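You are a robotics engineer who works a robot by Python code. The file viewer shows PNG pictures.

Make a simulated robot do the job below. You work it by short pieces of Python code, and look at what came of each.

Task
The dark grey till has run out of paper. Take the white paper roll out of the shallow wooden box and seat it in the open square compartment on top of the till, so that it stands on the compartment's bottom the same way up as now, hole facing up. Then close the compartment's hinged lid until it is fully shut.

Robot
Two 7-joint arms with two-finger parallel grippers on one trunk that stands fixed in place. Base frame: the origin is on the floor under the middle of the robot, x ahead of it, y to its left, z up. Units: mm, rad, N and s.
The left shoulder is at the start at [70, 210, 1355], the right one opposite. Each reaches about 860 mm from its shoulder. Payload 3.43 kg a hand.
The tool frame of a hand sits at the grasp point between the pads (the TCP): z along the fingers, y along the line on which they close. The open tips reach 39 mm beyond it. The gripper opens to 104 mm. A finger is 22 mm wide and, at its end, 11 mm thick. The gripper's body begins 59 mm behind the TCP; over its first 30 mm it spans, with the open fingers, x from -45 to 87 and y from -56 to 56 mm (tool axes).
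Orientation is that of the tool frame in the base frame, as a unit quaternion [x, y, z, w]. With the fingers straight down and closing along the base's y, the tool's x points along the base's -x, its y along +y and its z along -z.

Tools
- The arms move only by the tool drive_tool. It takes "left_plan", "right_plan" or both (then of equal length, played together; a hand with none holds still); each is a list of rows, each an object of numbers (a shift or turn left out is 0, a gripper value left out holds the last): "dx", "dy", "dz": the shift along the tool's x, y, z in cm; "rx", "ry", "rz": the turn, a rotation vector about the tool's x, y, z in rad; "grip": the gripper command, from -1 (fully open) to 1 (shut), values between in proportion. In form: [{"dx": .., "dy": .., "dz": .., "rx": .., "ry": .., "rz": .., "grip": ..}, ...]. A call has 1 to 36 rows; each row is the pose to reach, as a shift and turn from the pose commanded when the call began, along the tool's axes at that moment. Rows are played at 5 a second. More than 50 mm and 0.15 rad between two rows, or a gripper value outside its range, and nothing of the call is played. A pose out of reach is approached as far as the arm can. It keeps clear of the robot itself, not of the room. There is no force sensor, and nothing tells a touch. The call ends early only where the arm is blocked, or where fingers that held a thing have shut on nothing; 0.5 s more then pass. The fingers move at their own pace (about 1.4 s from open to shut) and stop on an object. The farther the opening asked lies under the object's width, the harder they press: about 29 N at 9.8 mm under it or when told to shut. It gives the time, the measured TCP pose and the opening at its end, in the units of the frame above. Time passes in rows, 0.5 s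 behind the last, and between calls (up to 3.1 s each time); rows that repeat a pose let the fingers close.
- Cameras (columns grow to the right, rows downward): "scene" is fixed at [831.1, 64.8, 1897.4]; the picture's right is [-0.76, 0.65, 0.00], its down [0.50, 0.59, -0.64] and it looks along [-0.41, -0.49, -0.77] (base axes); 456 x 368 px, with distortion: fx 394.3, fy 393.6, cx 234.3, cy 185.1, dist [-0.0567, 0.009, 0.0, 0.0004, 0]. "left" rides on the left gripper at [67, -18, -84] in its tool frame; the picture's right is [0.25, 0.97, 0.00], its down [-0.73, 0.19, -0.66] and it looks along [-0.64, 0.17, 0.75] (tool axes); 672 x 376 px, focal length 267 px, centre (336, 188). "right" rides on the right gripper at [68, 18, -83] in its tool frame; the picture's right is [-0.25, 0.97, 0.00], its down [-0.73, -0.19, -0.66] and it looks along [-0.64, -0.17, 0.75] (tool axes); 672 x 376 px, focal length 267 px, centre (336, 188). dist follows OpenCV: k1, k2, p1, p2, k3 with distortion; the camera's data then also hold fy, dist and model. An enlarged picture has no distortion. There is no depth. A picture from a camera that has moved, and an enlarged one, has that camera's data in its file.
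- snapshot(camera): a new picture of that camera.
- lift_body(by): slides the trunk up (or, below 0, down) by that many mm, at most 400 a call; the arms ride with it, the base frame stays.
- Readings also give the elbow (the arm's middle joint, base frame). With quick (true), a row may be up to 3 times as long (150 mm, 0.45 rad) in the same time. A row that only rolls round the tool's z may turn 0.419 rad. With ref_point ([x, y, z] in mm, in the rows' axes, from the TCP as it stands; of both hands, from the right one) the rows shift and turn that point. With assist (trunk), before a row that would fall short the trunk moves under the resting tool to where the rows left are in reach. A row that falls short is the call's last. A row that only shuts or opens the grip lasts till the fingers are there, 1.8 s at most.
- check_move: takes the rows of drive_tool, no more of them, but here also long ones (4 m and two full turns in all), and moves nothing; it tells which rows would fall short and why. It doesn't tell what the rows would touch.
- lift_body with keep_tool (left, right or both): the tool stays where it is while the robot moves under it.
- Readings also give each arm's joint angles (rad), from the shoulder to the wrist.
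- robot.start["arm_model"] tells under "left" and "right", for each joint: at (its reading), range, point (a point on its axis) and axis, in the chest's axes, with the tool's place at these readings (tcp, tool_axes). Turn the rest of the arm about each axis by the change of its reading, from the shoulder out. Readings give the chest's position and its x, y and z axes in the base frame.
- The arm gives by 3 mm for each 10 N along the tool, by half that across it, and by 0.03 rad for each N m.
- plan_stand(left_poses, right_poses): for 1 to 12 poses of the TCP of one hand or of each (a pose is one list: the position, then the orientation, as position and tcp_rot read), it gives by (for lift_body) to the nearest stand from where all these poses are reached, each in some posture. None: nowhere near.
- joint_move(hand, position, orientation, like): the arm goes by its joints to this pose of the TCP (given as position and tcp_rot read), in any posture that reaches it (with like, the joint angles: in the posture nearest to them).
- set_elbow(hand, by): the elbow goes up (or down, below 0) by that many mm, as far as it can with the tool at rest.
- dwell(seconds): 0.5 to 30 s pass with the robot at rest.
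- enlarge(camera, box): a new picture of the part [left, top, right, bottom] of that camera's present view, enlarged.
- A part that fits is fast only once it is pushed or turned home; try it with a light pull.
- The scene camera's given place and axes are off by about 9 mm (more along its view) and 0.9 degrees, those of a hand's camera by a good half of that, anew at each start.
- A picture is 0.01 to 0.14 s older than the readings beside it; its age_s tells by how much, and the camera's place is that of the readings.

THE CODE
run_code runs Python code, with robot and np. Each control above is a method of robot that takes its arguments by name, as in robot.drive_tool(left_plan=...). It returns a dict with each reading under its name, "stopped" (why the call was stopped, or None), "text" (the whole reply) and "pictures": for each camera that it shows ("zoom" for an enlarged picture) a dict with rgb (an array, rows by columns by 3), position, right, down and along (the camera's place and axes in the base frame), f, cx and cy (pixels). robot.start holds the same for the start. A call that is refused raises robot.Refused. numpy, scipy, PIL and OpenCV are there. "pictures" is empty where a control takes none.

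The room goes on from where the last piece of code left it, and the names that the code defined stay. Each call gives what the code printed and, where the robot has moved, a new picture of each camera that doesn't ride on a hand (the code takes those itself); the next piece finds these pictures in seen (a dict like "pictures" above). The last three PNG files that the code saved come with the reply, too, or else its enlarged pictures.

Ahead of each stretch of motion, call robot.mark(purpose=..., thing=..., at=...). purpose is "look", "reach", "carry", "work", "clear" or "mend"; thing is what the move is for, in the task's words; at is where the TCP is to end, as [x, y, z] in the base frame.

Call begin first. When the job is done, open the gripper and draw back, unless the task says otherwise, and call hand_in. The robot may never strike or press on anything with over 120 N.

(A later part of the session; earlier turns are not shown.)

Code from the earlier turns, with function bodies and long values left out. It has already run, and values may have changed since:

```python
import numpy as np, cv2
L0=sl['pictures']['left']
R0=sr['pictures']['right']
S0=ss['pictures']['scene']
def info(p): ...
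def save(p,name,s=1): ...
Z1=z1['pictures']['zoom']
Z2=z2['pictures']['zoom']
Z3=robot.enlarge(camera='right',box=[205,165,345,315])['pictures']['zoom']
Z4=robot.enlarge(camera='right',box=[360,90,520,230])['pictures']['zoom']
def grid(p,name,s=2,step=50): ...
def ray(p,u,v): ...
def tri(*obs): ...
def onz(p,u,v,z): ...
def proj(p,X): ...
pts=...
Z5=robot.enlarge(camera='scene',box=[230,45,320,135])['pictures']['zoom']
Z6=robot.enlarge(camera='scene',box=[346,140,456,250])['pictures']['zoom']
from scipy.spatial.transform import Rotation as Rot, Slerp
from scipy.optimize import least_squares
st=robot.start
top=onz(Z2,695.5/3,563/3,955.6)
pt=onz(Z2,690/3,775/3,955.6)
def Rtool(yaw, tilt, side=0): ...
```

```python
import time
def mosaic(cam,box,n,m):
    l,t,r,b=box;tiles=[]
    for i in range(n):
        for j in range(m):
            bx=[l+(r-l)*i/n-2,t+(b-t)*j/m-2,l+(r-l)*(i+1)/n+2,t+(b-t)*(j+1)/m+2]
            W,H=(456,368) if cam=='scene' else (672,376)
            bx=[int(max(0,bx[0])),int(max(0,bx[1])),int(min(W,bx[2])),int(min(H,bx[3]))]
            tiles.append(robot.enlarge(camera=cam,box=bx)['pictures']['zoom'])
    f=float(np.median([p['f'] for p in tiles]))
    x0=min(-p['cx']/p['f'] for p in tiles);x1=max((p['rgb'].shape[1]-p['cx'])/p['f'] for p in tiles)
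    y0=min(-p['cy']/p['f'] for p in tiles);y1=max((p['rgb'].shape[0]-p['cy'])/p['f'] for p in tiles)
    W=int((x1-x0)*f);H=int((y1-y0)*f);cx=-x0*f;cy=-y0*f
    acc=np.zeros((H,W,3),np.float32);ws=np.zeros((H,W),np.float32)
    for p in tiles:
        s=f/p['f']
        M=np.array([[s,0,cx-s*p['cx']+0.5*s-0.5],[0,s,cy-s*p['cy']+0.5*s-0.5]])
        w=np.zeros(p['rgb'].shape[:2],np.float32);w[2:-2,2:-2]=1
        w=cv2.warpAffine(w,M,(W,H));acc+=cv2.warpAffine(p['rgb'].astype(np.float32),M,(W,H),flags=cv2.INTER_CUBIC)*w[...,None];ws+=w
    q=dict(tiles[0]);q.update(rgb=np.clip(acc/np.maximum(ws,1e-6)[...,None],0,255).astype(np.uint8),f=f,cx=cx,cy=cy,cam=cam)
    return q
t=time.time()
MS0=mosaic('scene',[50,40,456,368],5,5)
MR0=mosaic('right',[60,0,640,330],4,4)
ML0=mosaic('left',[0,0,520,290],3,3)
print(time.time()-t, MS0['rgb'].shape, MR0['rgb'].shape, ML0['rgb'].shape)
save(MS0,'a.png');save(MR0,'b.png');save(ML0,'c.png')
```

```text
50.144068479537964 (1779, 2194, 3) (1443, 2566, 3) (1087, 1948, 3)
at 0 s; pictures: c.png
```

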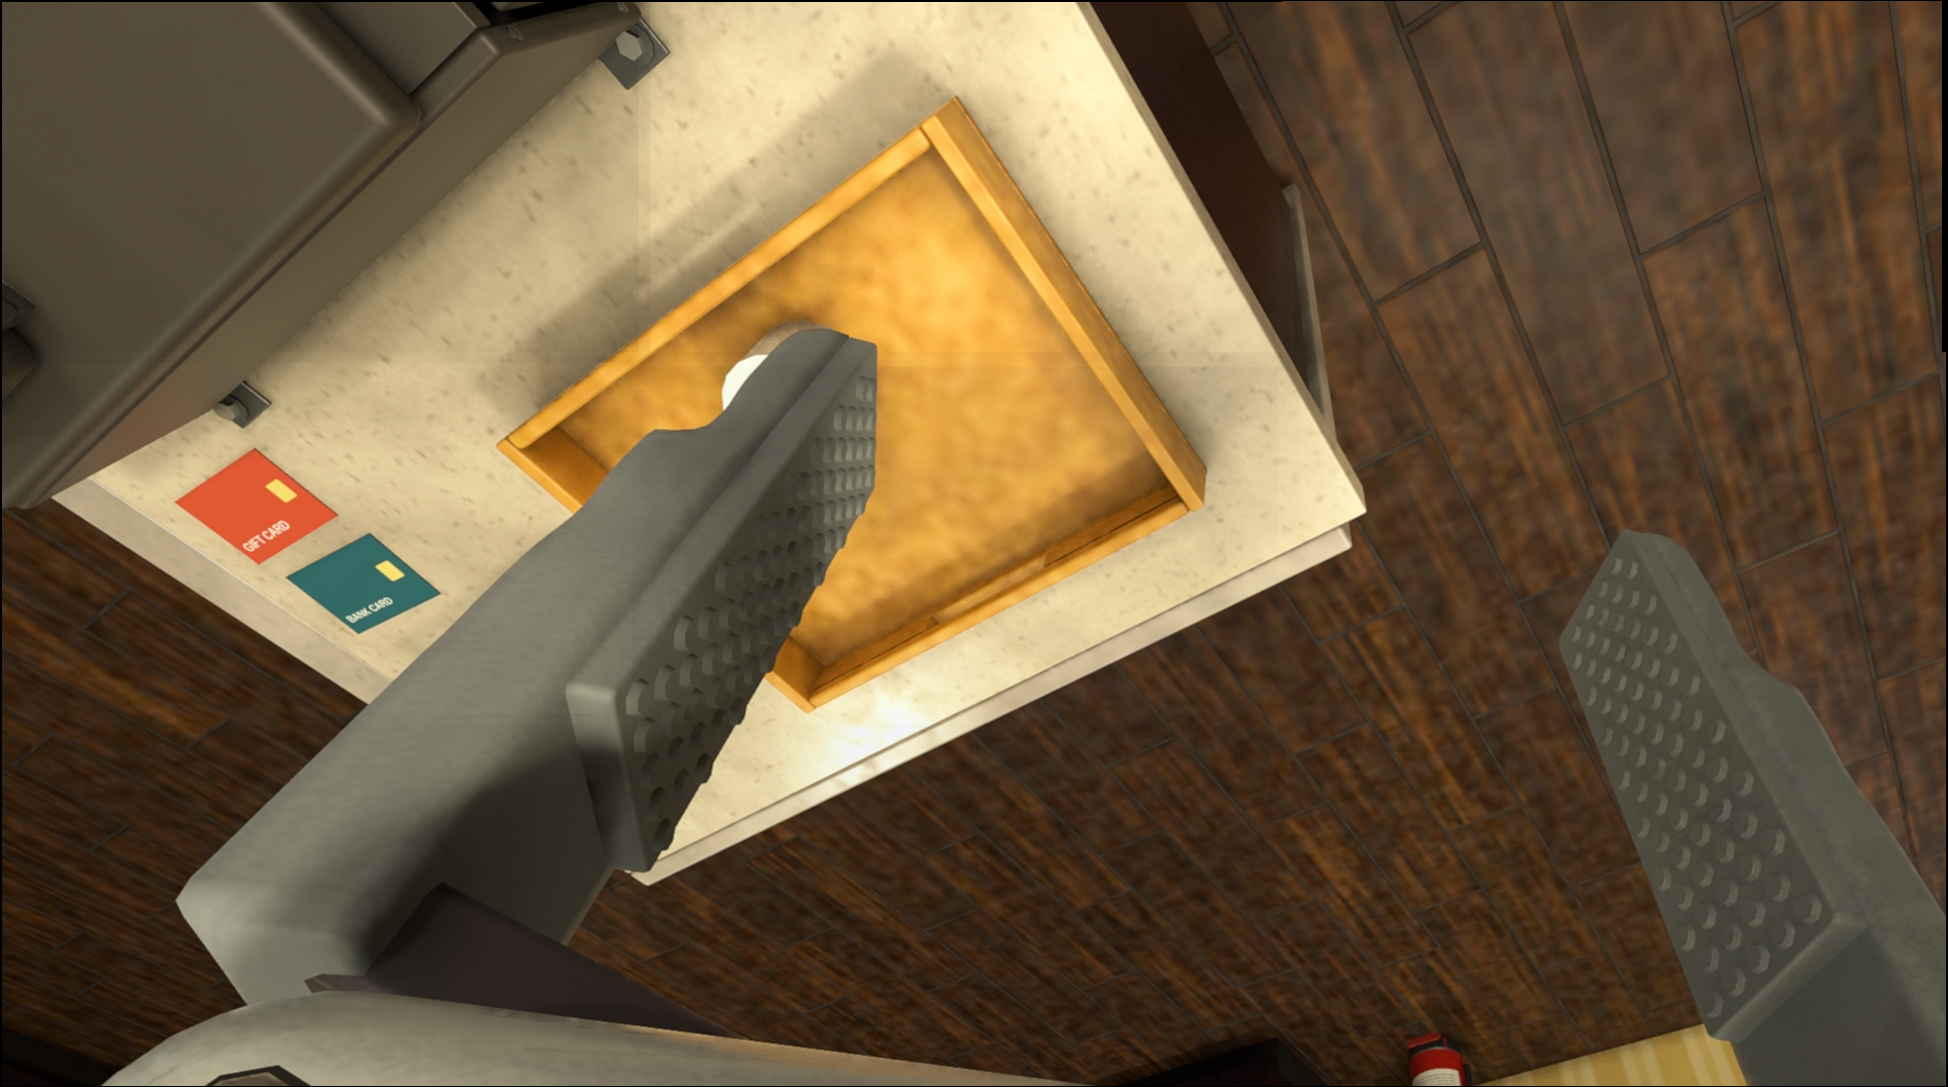

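View /workdir/runs/start0/a.png

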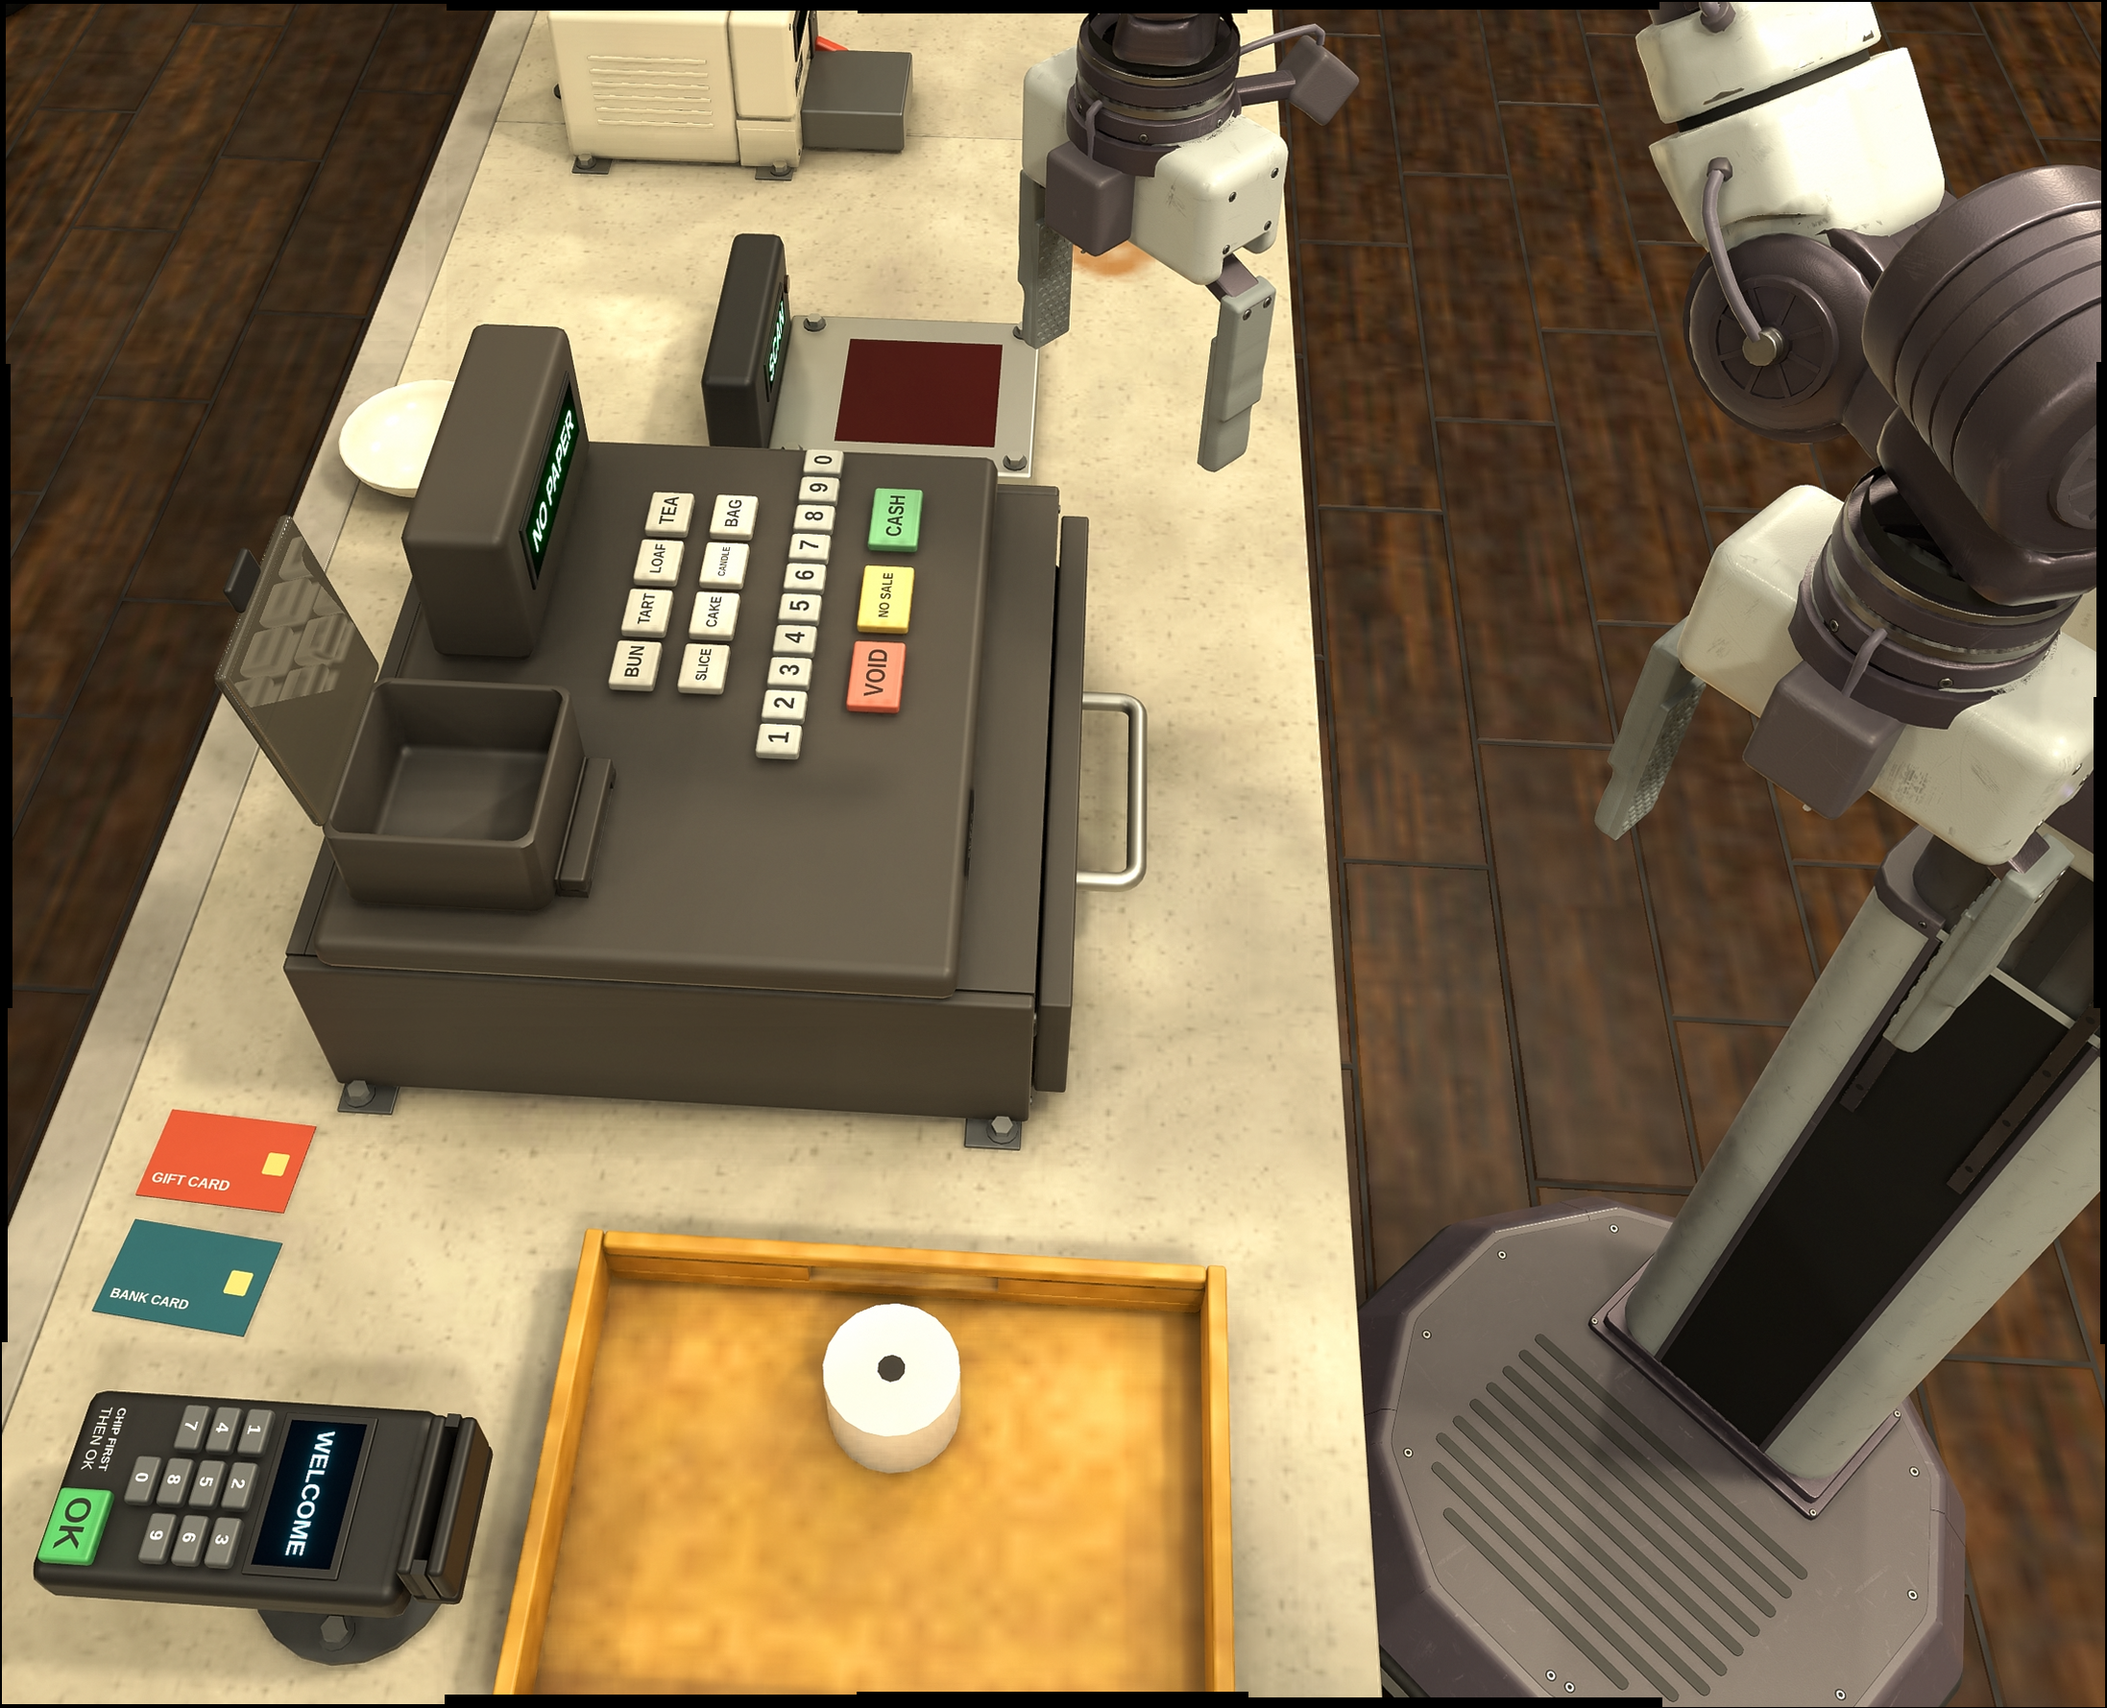

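View /workdir/runs/start0/b.png

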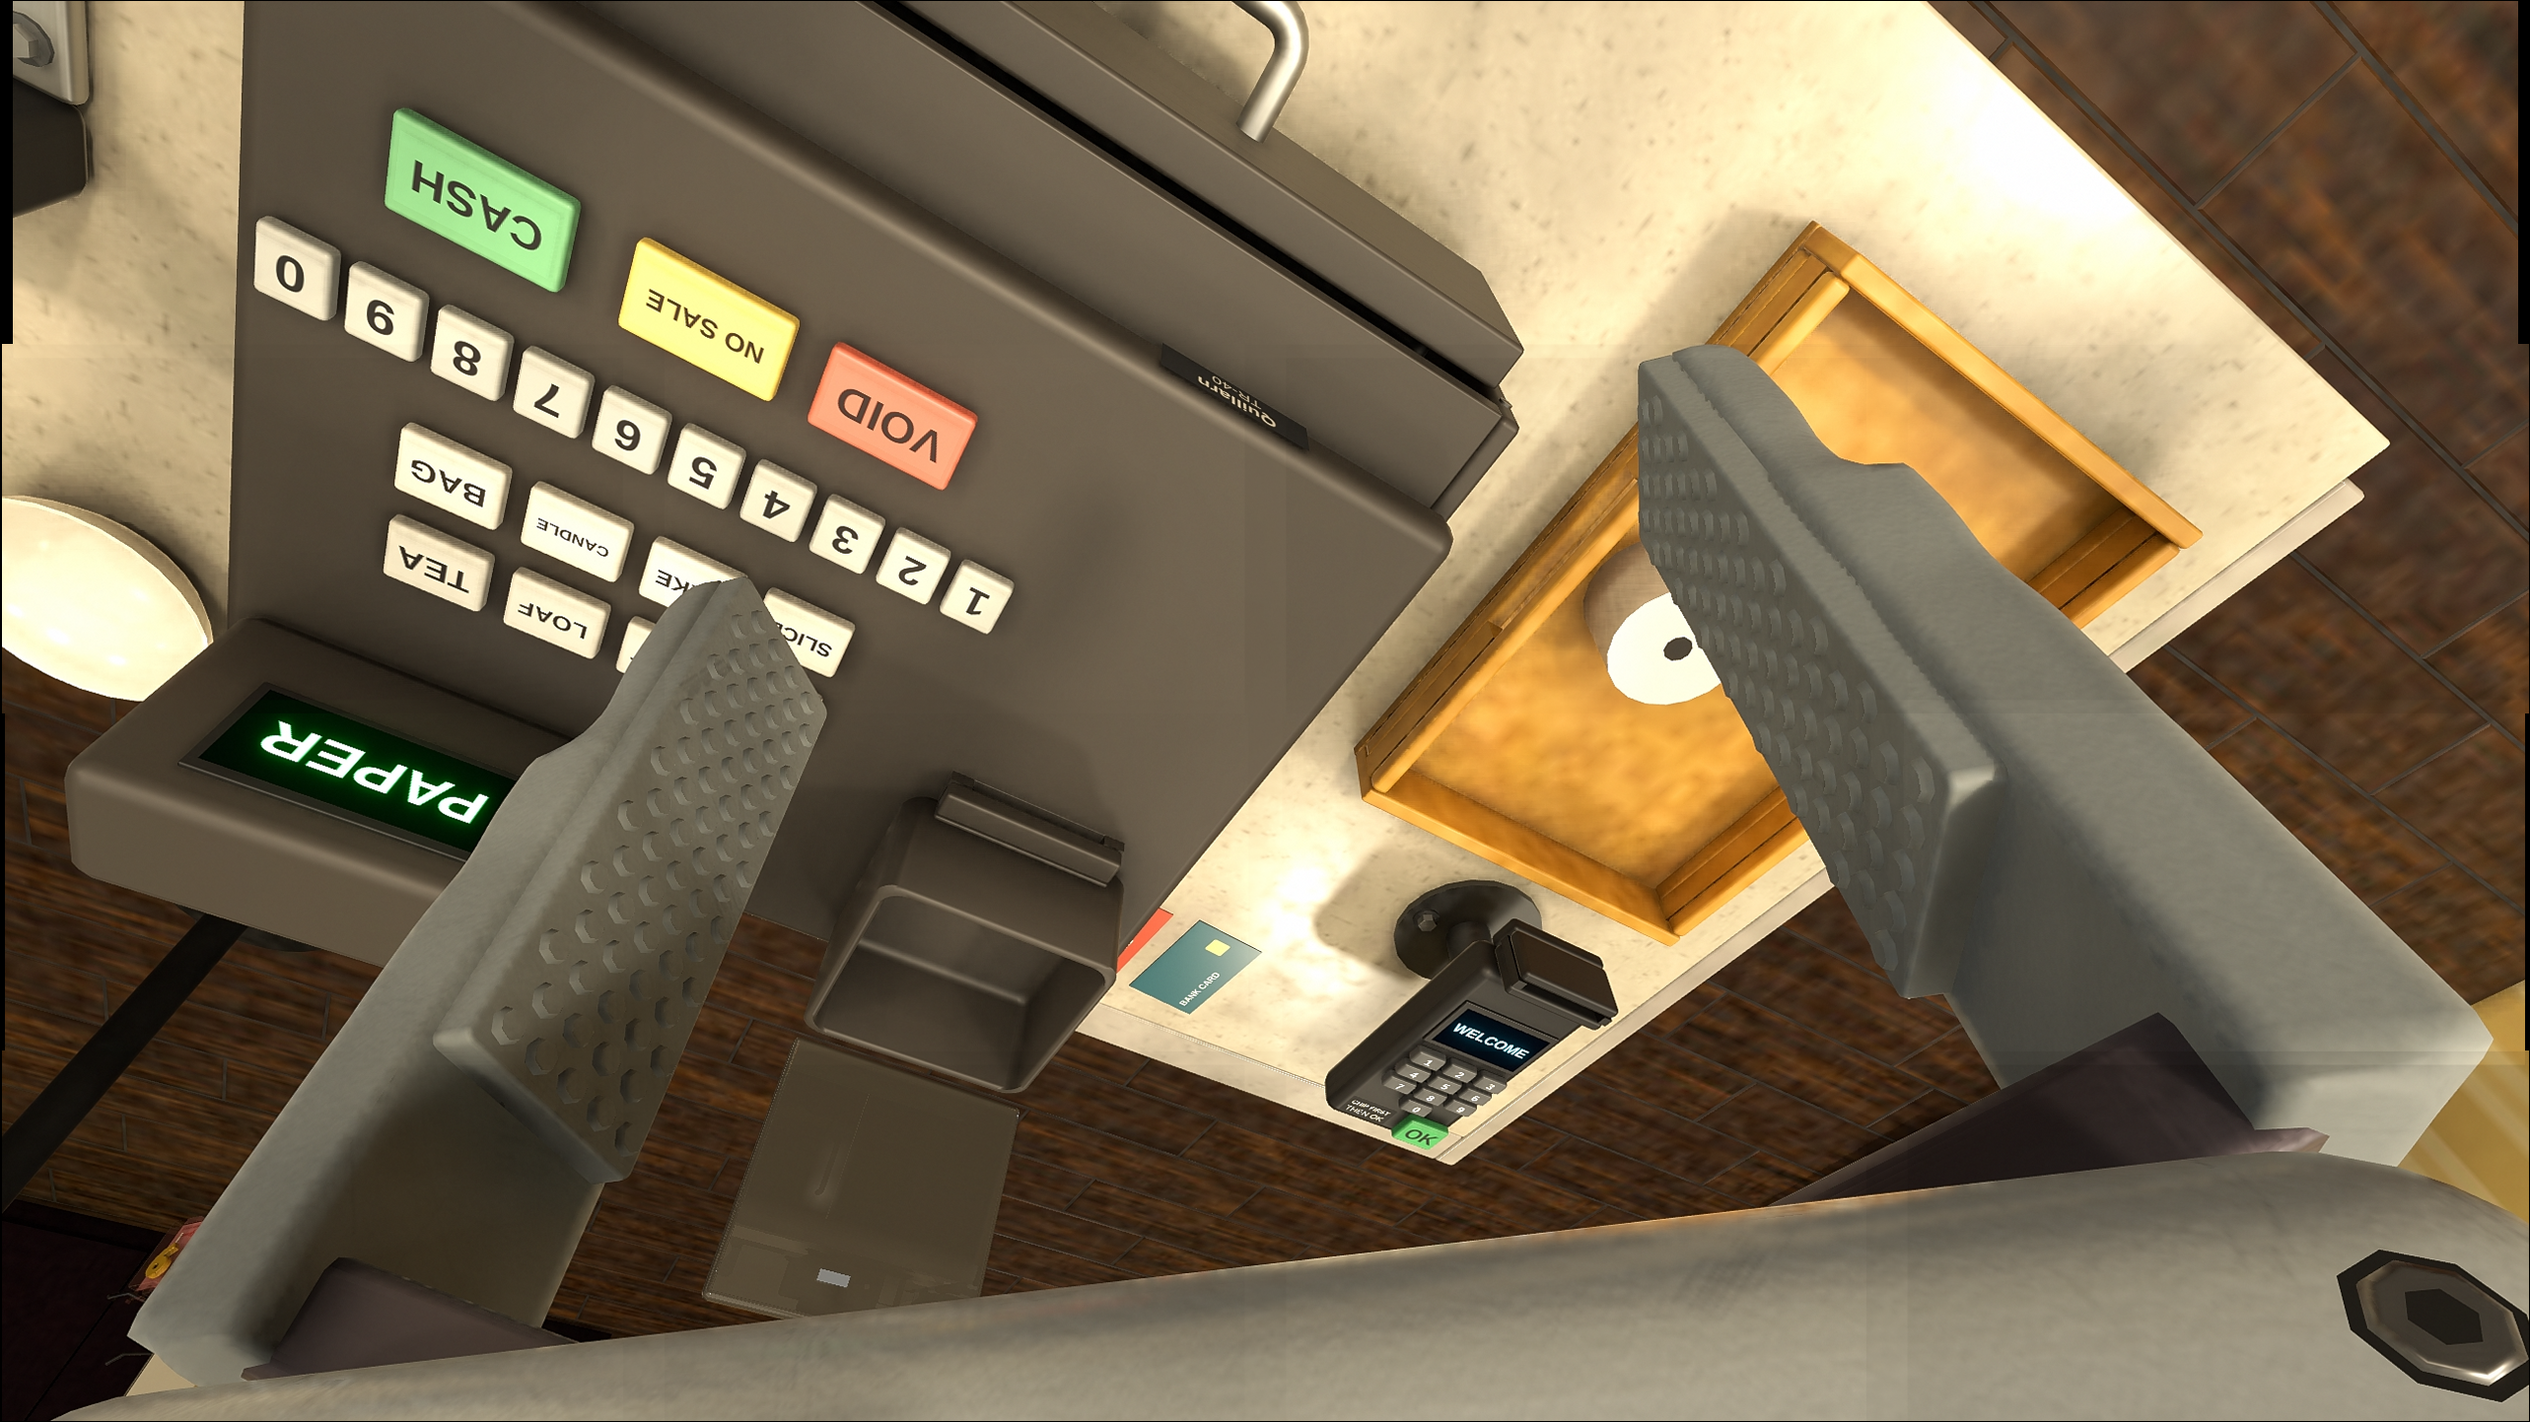

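```python
def camR(p): return np.stack([p['right'],p['down'],p['along']],1)
def corr(p,e):
    R=camR(p);q=dict(p);q['position']=p['position']+R@e[:3];R2=R@Rot.from_rotvec(e[3:6]).as_matrix()
    q['right'],q['down'],q['along']=R2.T;return q
views={'S':(MS0,'scene',None),'R0':(MR0,'right','r0'),'L0':(ML0,'left','l0')}
poses={'r0':(np.array(st['right_position']),Rot.from_quat(st['right_tcp_rot']),104.),'l0':(np.array(st['left_position']),Rot.from_quat(st['left_tcp_rot']),104.)}
k=2194/2141
F={}
def add(n,S=None,R0=None,L0=None,sig=1.5):
    F.setdefault(n,[])
    if S: F[n].append(('S',S[0]*k,S[1]*k,sig))
    if R0: F[n].append(('R0',*R0,sig))
    if L0: F[n].append(('L0',*L0,sig))
add('k0',(836,467.5),(294,277));add('k9',(832,495.5),(386,322));add('k8',(827,524.5),(473,363));add('k6',(817,584.5),(637,441.5));add('k5',(812,615.5),(713,479));add('k3',(802,681),(857,548));add('k2',(796.5,714.5),(924,580))
add('kcash',(910,524),(484,208),sig=3);add('kvoid',(890,684),(903,430),sig=3);add('ktea',(680,519),(440,578),sig=3);add('kbag',(746,522),(455,490),sig=3);add('kloaf',(669,568),(561,630),sig=3)
add('cg',(242,1304),(1234.5,961.5),(390,571));add('cg1',(137.5,1239.5),(1145,1002),(286,577));add('cg2',(287,1264),(1218,934.5),(370,533));add('cg3',(248,1358.5),(1280,966.5),(441,593.5));add('cg4',(94,1332.5),(1205,1029.5),(358,634))
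add('cr',(280.5,1183.5),None,(281.5,490.5));add('cr1',(175.5,1128),None,(175,501.5));add('cr2',(321,1145),None,(255,448.5));add('cr3',(289,1233),(1190,928),(338.5,514.5));add('cr4',(138,1214.5),None,(257.5,564.5))
add('roll',(905.5,1390.5),(1701.5,657.5))
add('b1',(596,1249.5),(1383,808),(497,445),3);add('b2',(1245,1288),(1884,259),(956,98),3);add('b3',None,(2234,544),(1204,506),3);add('b4',None,(1699,959),(808,713),3)
add('ccorner',None,(2424,450),(1366,511));add('t5',(210,1506),(1466,1102));add('t0',(144,1501.5),(1436.5,1126));add('t3',(225,1564),(1511,1102.5))
add('s1',(1018.5,1144),None,(630,46));add('s2',(362,1108),None,(227,411),2.5);add('dr',(1090,1022),(1545,355),sig=3)
# finger marks: view, pose, sx, sy, tip?, u, v
FG=[('R0','r0',1,-1,1,757,584),('R0','r0',-1,-1,1,838,712),('R0','r0',1,1,1,1662,368),('R0','r0',-1,1,1,1663,545),('R0','r0',1,-1,0,478,1050),('R0','r0',-1,-1,0,635,1198),('R0','r0',1,1,0,1980,790),('R0','r0',-1,1,0,1930,1010),
('L0','l0',1,-1,1,877,345),('L0','l0',-1,-1,1,876,485),('L0','l0',1,-1,0,612,692),('L0','l0',-1,-1,0,648,871),('L0','l0',1,1,1,1623,530),('L0','l0',-1,1,1,1558,642),('L0','l0',1,1,0,1838,918),('L0','l0',-1,1,0,1712,1036)]
FG+=[('S',a,b,c,d,u*k,v*k) for a,b,c,d,u,v in [('r0',-1,-1,1,1054,354),('r0',1,-1,1,1087,335),('r0',-1,1,1,1217,471),('r0',-1,-1,0,1056,228),('r0',-1,1,0,1232,345),('l0',-1,-1,1,1642,854),('l0',1,-1,1,1679,823),('l0',-1,1,1,1913,1055),('l0',-1,-1,0,1697,719),('l0',-1,1,0,1996,928)]]
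def BA(verbose=True):
    names=[n for n in F if len(F[n])>1];cams=['scene','right','left'];pk=list(poses)
    X0=np.array([tri(*[(views[v][0],u,w) for v,u,w,s in F[n]])[0] for n in names])
    x0=np.concatenate([np.zeros(18+6*len(pk)),[10.5,0,39,-22],X0.ravel()])
    def unpack(x):
        E={c:x[6*i:6*i+6]*[1,1,1,.001,.001,.001] for i,c in enumerate(cams)}
        P={c:x[18+6*i:24+6*i]*[1,1,1,.001,.001,.001] for i,c in enumerate(pk)}
        o=18+6*len(pk);g=x[o:o+4];X=dict(zip(names,x[o+4:].reshape(-1,3)))
        V={}
        for v,(p,c,ps) in views.items():
            q=corr(p,E[c])
            if ps:
                dR=Rot.from_rotvec(P[ps][3:]).as_matrix();t=poses[ps][0]
                q['position']=t+P[ps][:3]+dR@(q['position']-t);q['right'],q['down'],q['along']=(dR@camR(q)).T
            V[v]=q
        return E,P,g,X,V
    def res(x,show=False):
        E,P,g,X,V=unpack(x);r=[]
        r+=list(E['scene']/[5,5,8,.009,.009,.009]);r+=list(E['right']/[3,3,4,.005,.005,.005]);r+=list(E['left']/[3,3,4,.005,.005,.005])
        for c in pk: r+=list(P[c]/[.7,.7,.7,.002,.002,.002])
        r+=list((g-[10.5,0,39,-22])/[1,1,1,10])
        for n in names:
            for v,u,w,s in F[n]:
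                e=(proj(V[v],X[n])-[u,w])/s;r+=list(e)
                if show and np.abs(e).max()>2: print('res',n,v,e*s)
        for pre,s in (('k',.3),('c',.6),('b',1.)):
            zs=np.array([X[n][2] for n in names if n[0]==pre]);r+=list((zs-zs.mean())/s)
        for v,ps,sx,sy,tp,u,w in FG:
            t,R,gap=poses[ps];Q=t+P[ps][:3]+Rot.from_rotvec(P[ps][3:]).apply(R.apply([sx*g[0],sy*(gap/2+g[1]),g[2] if tp else g[3]]))
            dd=(Q-V[v]['position'])@V[v]['along'];e=(proj(V[v],Q)-[u,w])*dd/V[v]['f']/0.8;r+=list(e)
            if show and np.abs(e).max()>2: print('finger',v,ps,sx,sy,tp,e*.8)
        return np.array(r)
    s=least_squares(res,x0,loss='soft_l1',f_scale=2)
    out=unpack(s.x)
    if verbose:
        res(s.x,True);print('cost',s.cost,len(s.fun)-len(s.x))
        for c in cams: print(c,out[0][c][:3],np.degrees(out[0][c][3:]))
        for c in pk: print(c,out[1][c][:3],np.degrees(out[1][c][3:]))
        print('finger',out[2])
    return out
E,P,g,X,V=BA()
for n in X: print(n,X[n])
print('card',np.linalg.norm(X['cg1']-X['cg2']),np.linalg.norm(X['cg3']-X['cg2']))
Z1c=corr(Z1,E['scene']);Z3c=dict(Z3,**{a:V['R0'][a] for a in ('position','right','down','along')})
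for n,(a,b) in pts.items(): print(n,*tri((Z1c,a[0]/3,a[1]/3),(Z3c,b[0]/2,b[1]/2)))
```

```text
res b2 L0 [-18.429  12.989]
cost 32.015369455032584 129
scene [ 0.975 -1.74  -6.641] [-0.096  0.573  0.856]
right [2.738 2.065 0.868] [-0.156 -0.04  -0.621]
left [-1.025  0.238 -1.685] [ 0.32   0.228 -0.203]
r0 [ 0.111  0.184 -0.377] [-0.064  0.027  0.009]
l0 [-0.099 -0.2    0.314] [-0.009  0.027  0.015]
finger [ 10.498   0.714  39.395 -29.844]
k0 [ 278.699 -698.798 1057.499]
k9 [ 296.876 -680.693 1057.529]
k8 [ 314.667 -662.66  1057.497]
k6 [ 350.739 -626.454 1057.487]
k5 [ 368.843 -608.621 1057.505]
k3 [ 404.825 -572.297 1057.506]
k2 [ 422.631 -554.391 1057.506]
kcash [ 276.401 -629.63  1057.5  ]
kvoid [ 368.767 -537.937 1057.502]
ktea [ 378.804 -725.674 1057.506]
kbag [ 350.527 -697.227 1057.511]
kloaf [ 408.766 -695.982 1057.514]
cg [ 823.044 -536.576  900.386]
cg1 [ 847.754 -607.723  900.441]
cg2 [ 793.721 -541.069  900.41 ]
cg3 [ 835.2   -507.449  900.342]
cg4 [ 889.192 -574.249  900.298]
cr [ 772.76  -586.64   900.428]
cr1 [ 800.059 -656.786  900.354]
cr2 [ 744.    -592.653  900.419]
cr3 [ 783.717 -557.15   900.222]
cr4 [ 840.509 -621.855  900.421]
roll [ 602.276 -249.236  956.465]
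b1 [ 671.237 -415.205  945.544]
b2 [ 434.497 -179.705  945.25 ]
b3 [605.172 -10.958 945.721]
b4 [ 839.455 -244.828  945.815]
ccorner [606.647  96.782 900.392]
t5 [ 881.333 -400.349  997.129]
t0 [ 902.7   -421.703  997.377]
t3 [ 888.493 -372.758  997.198]
s1 [ 453.267 -332.043  909.856]
s2 [ 715.396 -593.479  907.517]
dr [ 415.517 -321.304 1009.19 ]
card 85.8033589833571 53.392939341823485
BR [ 600.637 -674.282 1110.938] [0.7, 0.7]
FR [ 524.937 -602.16  1106.995] [0.8, 0.8]
FL [ 602.177 -524.977 1106.838] [0.3, 0.3]
BL [ 677.35  -598.998 1109.678] [0.4, 0.4]
lidTR [ 612.717 -687.682 1227.594] [0.4, 0.4]
lidBR [ 598.557 -674.033 1118.175] [0.2, 0.2]
lidBL [ 675.778 -597.464 1117.842] [0.6, 0.6]
floorBR [ 602.481 -666.89  1056.9  ] [0.5, 0.5]
at 0 s; pictures: none, as the robot has not moved
```

```python
kd=X['k2']-X['k0'];print('lateral heading',np.degrees(np.arctan2(kd[1],kd[0])))
TY=np.degrees(np.arctan2(kd[1],kd[0]))-90
D=np.array([np.cos(np.radians(TY)),np.sin(np.radians(TY)),0]);Lf=np.array([-D[1],D[0],0]);UP=np.array([0,0,1.])
def rect(p,C,ax,ay,half=80,s=5):
    n=int(2*half*s);a=(np.arange(n)+.5)/s-half
    G=np.array(C,float)+a[None,:,None]*ax+a[:,None,None]*ay
    uv=proj(p,G).astype(np.float32)-.5
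    return cv2.remap(np.ascontiguousarray(p['rgb']),uv[...,0],uv[...,1],cv2.INTER_CUBIC)
def br(im,gm=0.6): return (255*(im/255.)**gm).astype(np.uint8)
C=np.array([601,-600,1108.])
a=rect(V['S'],C,-Lf,-D);b=rect(V['R0'],C,-Lf,-D)
save(np.clip(np.hstack([a,b])*1.8,0,255).astype(np.uint8),'a.png')
C2=np.array([601,-600,1053.])
a=rect(V['S'],C2,-Lf,-D);b=rect(V['R0'],C2,-Lf,-D)
save(np.clip(np.hstack([a,b])*1.8,0,255).astype(np.uint8),'b.png')
```

```text
lateral heading 45.09431642450331
at 0 s; pictures: a.png, b.png
```

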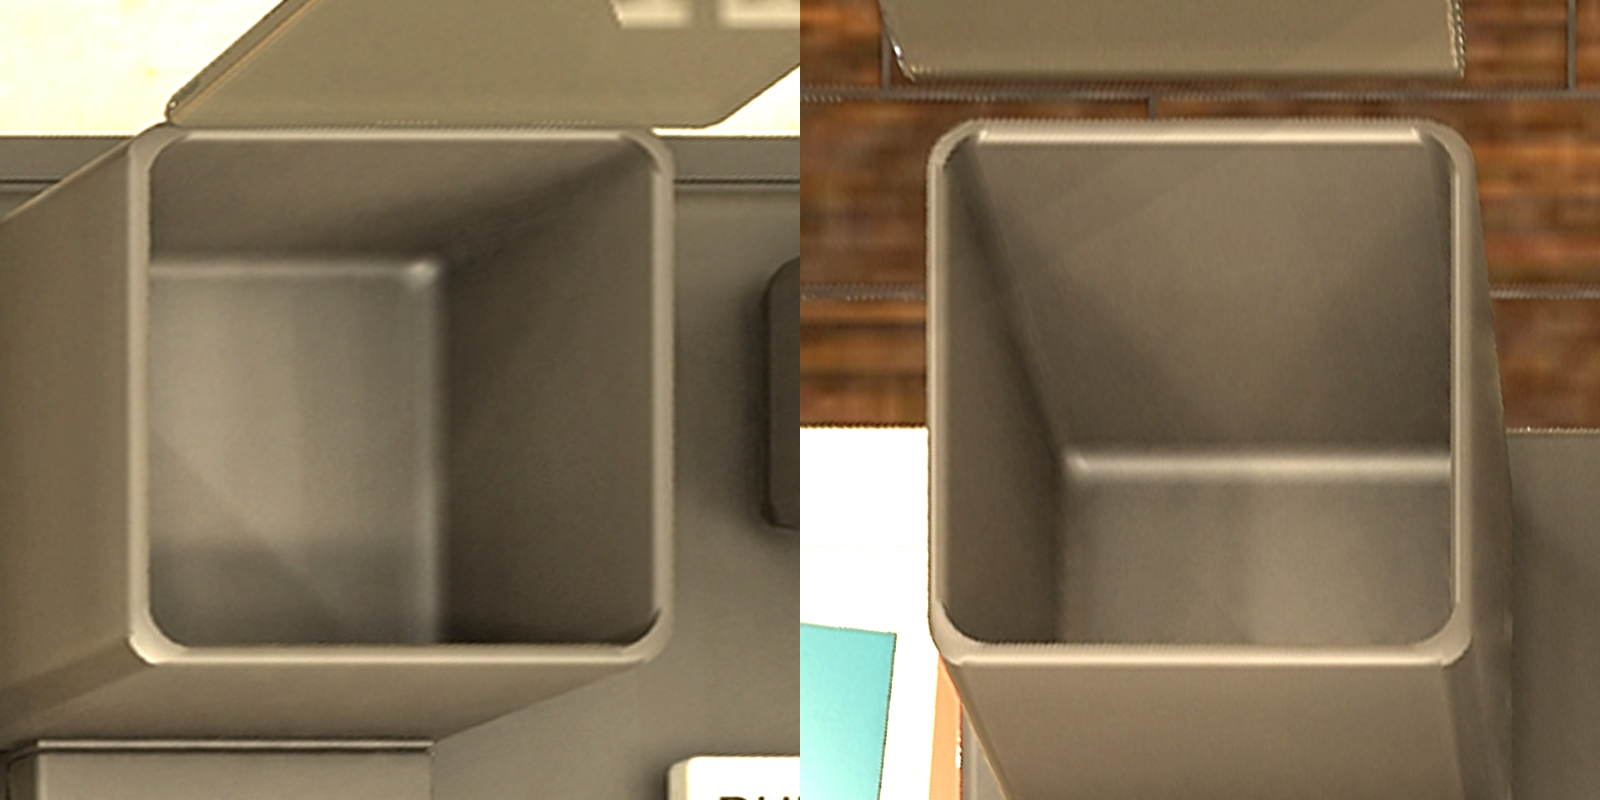

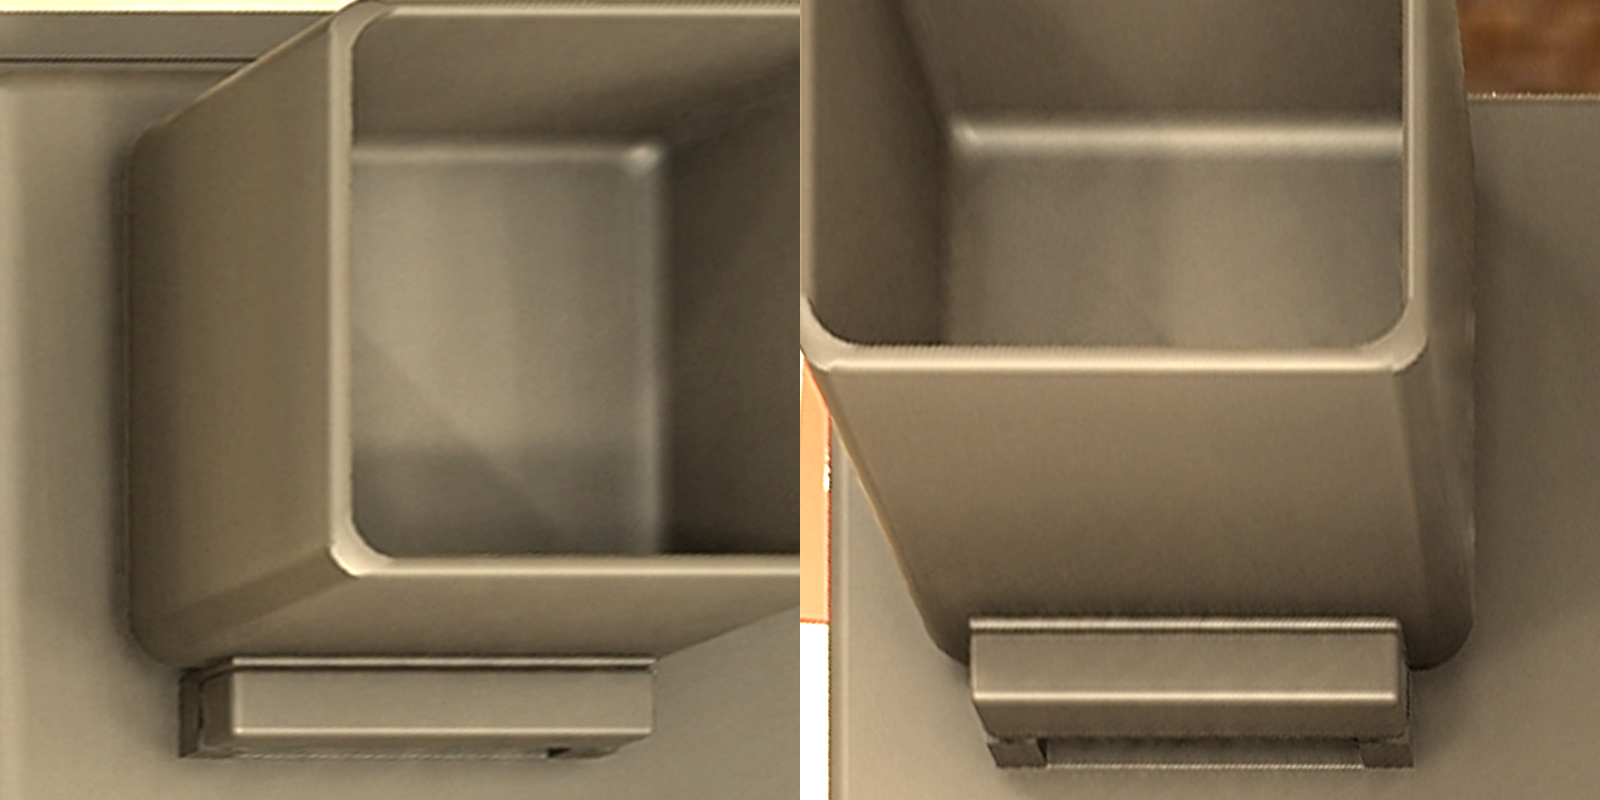

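```python
CC=np.array([601.8,-601.1,0.])
def T(Xw): Xw=np.array(Xw)-CC; return np.stack([Xw@D,Xw@Lf,Xw[...,2]],-1)
def Wd(d,l,z): return CC+d*D+l*Lf+z*UP
def onpl(p,u,v,n,X0):
    o,d=ray(p,u,v);return o+d*((np.array(X0)-o)@n)/(d@n)
a=onz(Z1c,690/3,455/3,1052);b=onz(Z1c,870/3,461/3,1052);print('display base',T(a),T(b))
for uv in ((617,222),(803,228)): print('display top',T(onpl(Z1c,uv[0]/3,uv[1]/3,Lf,a)))
for n,(a,b) in pts.items(): print(n,T(tri((Z1c,a[0]/3,a[1]/3),(Z3c,b[0]/2,b[1]/2))[0]))
for uv in ((258,500),(243,505),(455,793),(443,793)): print('lid left',T(onpl(Z1c,uv[0]/3,uv[1]/3,Lf,Wd(0,54,0))))
for w in (12,14,15,16):
    print(w,T(onpl(Z1c,272/3,327/3,Lf,Wd(0,w,0))),T(onpl(Z1c,305/3,242/3,Lf,Wd(0,-w,0))),T(onpl(Z1c,298/3,367/3,Lf,Wd(0,w,0))),T(onpl(Z1c,333/3,285/3,Lf,Wd(0,-w,0))),T(onpl(Z1c,259/3,327/3,Lf,Wd(0,w,0))))
Z2c=corr(Z2,E['scene']);zt=X['roll'][2]
print('roll',onz(Z2c,695.5/3,563/3,zt),T(X['roll']),np.linalg.norm(onz(Z2c,482/3,560/3,zt)-onz(Z2c,910/3,570/3,zt)))
pt=onz(Z2c,690/3,775/3,zt)
for z in (910,908,906,904): print(z,proj(Z2c,[pt[0],pt[1],z])*3)
for n in ('b1','b2','b3','b4','dr'): print(n,T(X[n]))
print('till left edge',T(onz(V['S'],640*k,975*k,1052)))

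# arm model
AM=st['arm_model']['right'];q0=np.array(AM['at']);PT=np.array(AM['point']);AX=np.array(AM['axis']);AX/=np.linalg.norm(AX,axis=1)[:,None];RG=np.array(AM['range'])
CH=np.array(st['chest position']);CA=np.array(st['chest axes']).T
def fk(q,lift=0,allp=False):
    R=np.eye(3);t=np.zeros(3);ps=[]
    for i in range(7):
        ps.append(R@PT[i]+t)
        Ri=Rot.from_rotvec(AX[i]*(q[i]-q0[i])).as_matrix();t=t+R@(PT[i]-Ri@PT[i]);R=R@Ri
    p=CH+[0,0,lift]+CA@(R@np.array(AM['tcp'])+t);Rt=CA@R@np.array(AM['tool_axes']).T
    if allp: return p,Rt,[CH+[0,0,lift]+CA@x for x in ps]
    return p,Rt
def ik(p,R,qs,lift=0,w=1.):
    def f(q):
        a,b=fk(q,lift);return np.concatenate([a-p,300*Rot.from_matrix(b@R.as_matrix().T).as_rotvec(),w*(q-qs)])
    s=least_squares(f,np.clip(qs,RG[:,0]+.03,RG[:,1]-.03),bounds=(RG[:,0]+.02,RG[:,1]-.02));return s.x,np.linalg.norm(s.fun[:6])
print(fk(q0))
for yaw,tilt in ((0,20),(0,25),(0,30),(-10,20),(-20,20),(-45,15),(-45,20),(-45,25),(-90,25),(-90,30)):
  for lift in (0,-100):
    R=Rtool(yaw,tilt)
    for gp in ([602,-249,936],[602,-601,1084]):
        q,e=ik(np.array(gp)-R.apply([0,0,42]),R,q0,lift);print(yaw,tilt,lift,gp,q,round(e,1),fk(q,lift,True)[2][3].round())
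```

```text
display base [  45.663 -121.911 1052.   ] [  -7.221 -122.889 1052.   ]
display top [  46.343 -121.911 1146.13 ]
display top [  -5.259 -121.911 1147.023]
BR [  50.838  -52.654 1110.938]
FR [ -53.691  -55.012 1106.995]
FL [ -53.471   54.182 1106.838]
BL [  52.026   54.823 1109.678]
lidTR [  68.855  -53.617 1227.594]
lidBR [  49.19   -53.946 1118.175]
lidBL [  49.83    54.8   1117.842]
floorBR [  46.926  -46.117 1056.9  ]
lid left [  68.538   54.    1227.047]
lid left [  72.642   54.    1225.034]
lid left [  50.292   54.    1118.333]
lid left [  53.413   54.    1118.076]
12 [  74.147   12.    1240.363] [  72.243  -12.    1244.638] [  71.779   12.    1227.035] [  69.459  -12.    1230.464] [  77.3     12.    1240.159]
14 [  72.92    14.    1242.488] [  73.419  -14.    1242.605] [  70.56    14.    1229.203] [  70.626  -14.    1228.387] [  76.063   14.    1242.285]
15 [  72.307   15.    1243.55 ] [  74.007  -15.    1241.588] [  69.95    15.    1230.286] [  71.21   -15.    1227.349] [  75.444   15.    1243.347]
16 [  71.693   16.    1244.613] [  74.595  -16.    1240.572] [  69.34   16.   1231.37] [  71.793  -16.    1226.311] [  74.826   16.    1244.41 ]
roll [ 602.423 -249.279  956.465] [-248.058  249.55   956.465] 67.98382862802418
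910 [698.381 882.286]
908 [698.732 886.728]
906 [699.082 891.157]
904 [699.431 895.571]
b1 [-82.051 180.682 945.544]
b2 [-415.976  180.355  945.25 ]
b3 [-414.218  420.361  945.721]
b4 [-83.183 420.107 945.815]
dr [-329.458   66.666 1009.19 ]
till left edge [-101.013   80.58  1052.   ]
(array([ 303.99 , -410.092, 1349.362]), array([[-1.   , -0.   ,  0.002],
       [-0.   ,  1.   , -0.001],
       [-0.002, -0.001, -1.   ]]))
0 20 0 [602, -249, 936] [-1.132  2.546  0.427  1.84  -0.4   -0.158  2.654] 72.8 [ 354. -398. 1458.]
0 20 0 [602, -601, 1084] [-1.059  2.274  0.241  0.998 -0.456  0.632  2.025] 0.0 [ 289. -476. 1445.]
0 20 -100 [602, -249, 936] [-1.132  2.546  0.713  1.775 -0.744 -0.075  2.684] 11.3 [ 355. -392. 1364.]
0 20 -100 [602, -601, 1084] [-0.858  2.349  0.137  0.965 -0.57   0.793  1.993] 0.0 [ 280. -459. 1398.]
0 25 0 [602, -249, 936] [-1.132  2.546  0.395  1.881 -0.341 -0.261  2.649] 70.0 [ 353. -399. 1458.]
0 25 0 [602, -601, 1084] [-0.999  2.198  0.254  1.108 -0.418  0.509  2.011] 0.0 [ 266. -492. 1447.]
0 25 -100 [602, -249, 936] [-1.132  2.546  0.683  1.836 -0.693 -0.202  2.714] 4.8 [ 355. -393. 1364.]
0 25 -100 [602, -601, 1084] [-0.779  2.268  0.172  1.085 -0.562  0.653  1.978] 0.0 [ 254. -478. 1400.]
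0 30 0 [602, -249, 936] [-1.132  2.546  0.359  1.921 -0.275 -0.366  2.635] 69.6 [ 353. -400. 1457.]
0 30 0 [602, -601, 1084] [-0.949  2.126  0.253  1.199 -0.367  0.401  1.994] 0.0 [ 244. -507. 1444.]
0 30 -100 [602, -249, 936] [-1.132  2.546  0.643  1.899 -0.634 -0.338  2.736] 0.9 [ 355. -394. 1363.]
0 30 -100 [602, -601, 1084] [-0.707  2.189  0.184  1.189 -0.535  0.531  1.966] 0.0 [ 229. -496. 1396.]
-10 20 0 [602, -249, 936] [-1.132  2.546  0.459  1.853 -0.468 -0.183  2.837] 80.2 [ 354. -398. 1459.]
-10 20 0 [602, -601, 1084] [-1.039  2.283  0.255  1.051 -0.513  0.541  2.188] 0.0 [ 289. -473. 1451.]
-10 20 -100 [602, -249, 936] [-1.132  2.546  0.745  1.796 -0.812 -0.105  2.87 ] 21.6 [ 355. -392. 1365.]
-10 20 -100 [602, -601, 1084] [-0.841  2.356  0.163  1.015 -0.636  0.701  2.145] 0.0 [ 279. -457. 1403.]
-20 20 0 [602, -249, 936] [-1.132  2.546  0.478  1.848 -0.516 -0.181  2.982] 89.2 [ 354. -397. 1459.]
-20 20 0 [602, -601, 1084] [-1.034  2.301  0.269  1.083 -0.568  0.471  2.357] 0.0 [ 293. -469. 1454.]
-20 20 -100 [602, -249, 936] [-1.132  2.546  0.763  1.768 -0.858 -0.079  2.982] 36.2 [ 355. -391. 1366.]
-20 20 -100 [602, -601, 1084] [-0.838  2.372  0.186  1.045 -0.696  0.63   2.306] 0.0 [ 282. -452. 1407.]
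-45 15 0 [602, -249, 936] [-1.132  2.507  0.554  1.645 -0.663  0.108  2.982] 161.3 [ 348. -407. 1458.]
-45 15 0 [602, -601, 1084] [-1.132  2.441  0.231  0.924 -0.668  0.609  2.792] 0.0 [ 332. -433. 1446.]
-45 15 -100 [602, -249, 936] [-1.132  2.546  0.843  1.48  -1.053  0.244  2.982] 114.9 [ 356. -390. 1367.]
-45 15 -100 [602, -601, 1084] [-0.973  2.509  0.153  0.854 -0.807  0.781  2.689] 0.0 [ 325. -416. 1394.]
-45 20 0 [602, -249, 936] [-1.132  2.479  0.53   1.72  -0.603 -0.035  2.982] 166.2 [ 343. -416. 1455.]
-45 20 0 [602, -601, 1084] [-1.076  2.382  0.305  1.068 -0.713  0.397  2.785] 0.0 [ 315. -447. 1455.]
-45 20 -100 [602, -249, 936] [-1.132  2.546  0.843  1.513 -1.043  0.162  2.982] 124.2 [ 356. -390. 1368.]
-45 20 -100 [602, -601, 1084] [-0.891  2.45   0.224  1.025 -0.834  0.558  2.714] 0.0 [ 304. -431. 1407.]
-45 25 0 [602, -249, 936] [-1.132  2.456  0.491  1.799 -0.527 -0.192  2.982] 171.1 [ 338. -423. 1452.]
-45 25 0 [602, -601, 1084] [-1.026  2.347  0.304  1.202 -0.694  0.223  2.827] 0.0 [ 303. -457. 1463.]
-45 25 -100 [602, -249, 936] [-1.132  2.546  0.837  1.549 -1.024  0.077  2.982] 134.3 [ 356. -390. 1367.]
-45 25 -100 [602, -601, 1084] [-0.826  2.405  0.247  1.174 -0.825  0.373  2.762] 0.0 [ 286. -443. 1416.]
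-90 25 0 [602, -249, 936] [-1.132  2.463 -0.189  2.493  0.81  -1.197  2.982] 331.2 [ 329. -437. 1444.]
-90 25 0 [602, -601, 1084] [-1.132  2.374  0.715  0.832 -1.296  0.237  2.982] 95.4 [ 323. -442. 1449.]
-90 25 -100 [602, -249, 936] [-1.132  2.546  0.944  1.051 -1.446  0.408  2.982] 277.5 [ 355. -388. 1370.]
-90 25 -100 [602, -601, 1084] [-1.132  2.543  0.695  0.598 -1.437  0.292  2.982] 34.7 [ 355. -394. 1364.]
-90 30 0 [602, -249, 936] [-1.132  2.486 -0.184  2.493  0.802 -1.25   2.982] 335.7 [ 334. -430. 1447.]
-90 30 0 [602, -601, 1084] [-1.132  2.377  0.727  0.856 -1.3    0.161  2.982] 104.2 [ 324. -441. 1450.]
-90 30 -100 [602, -249, 936] [-1.132  2.546  0.959  1.078 -1.446  0.335  2.982] 289.8 [ 355. -388. 1371.]
-90 30 -100 [602, -601, 1084] [-1.132  2.546  0.724  0.62  -1.446  0.2    2.982] 41.3 [ 355. -392. 1365.]
at 0 s; pictures: none, as the robot has not moved
```

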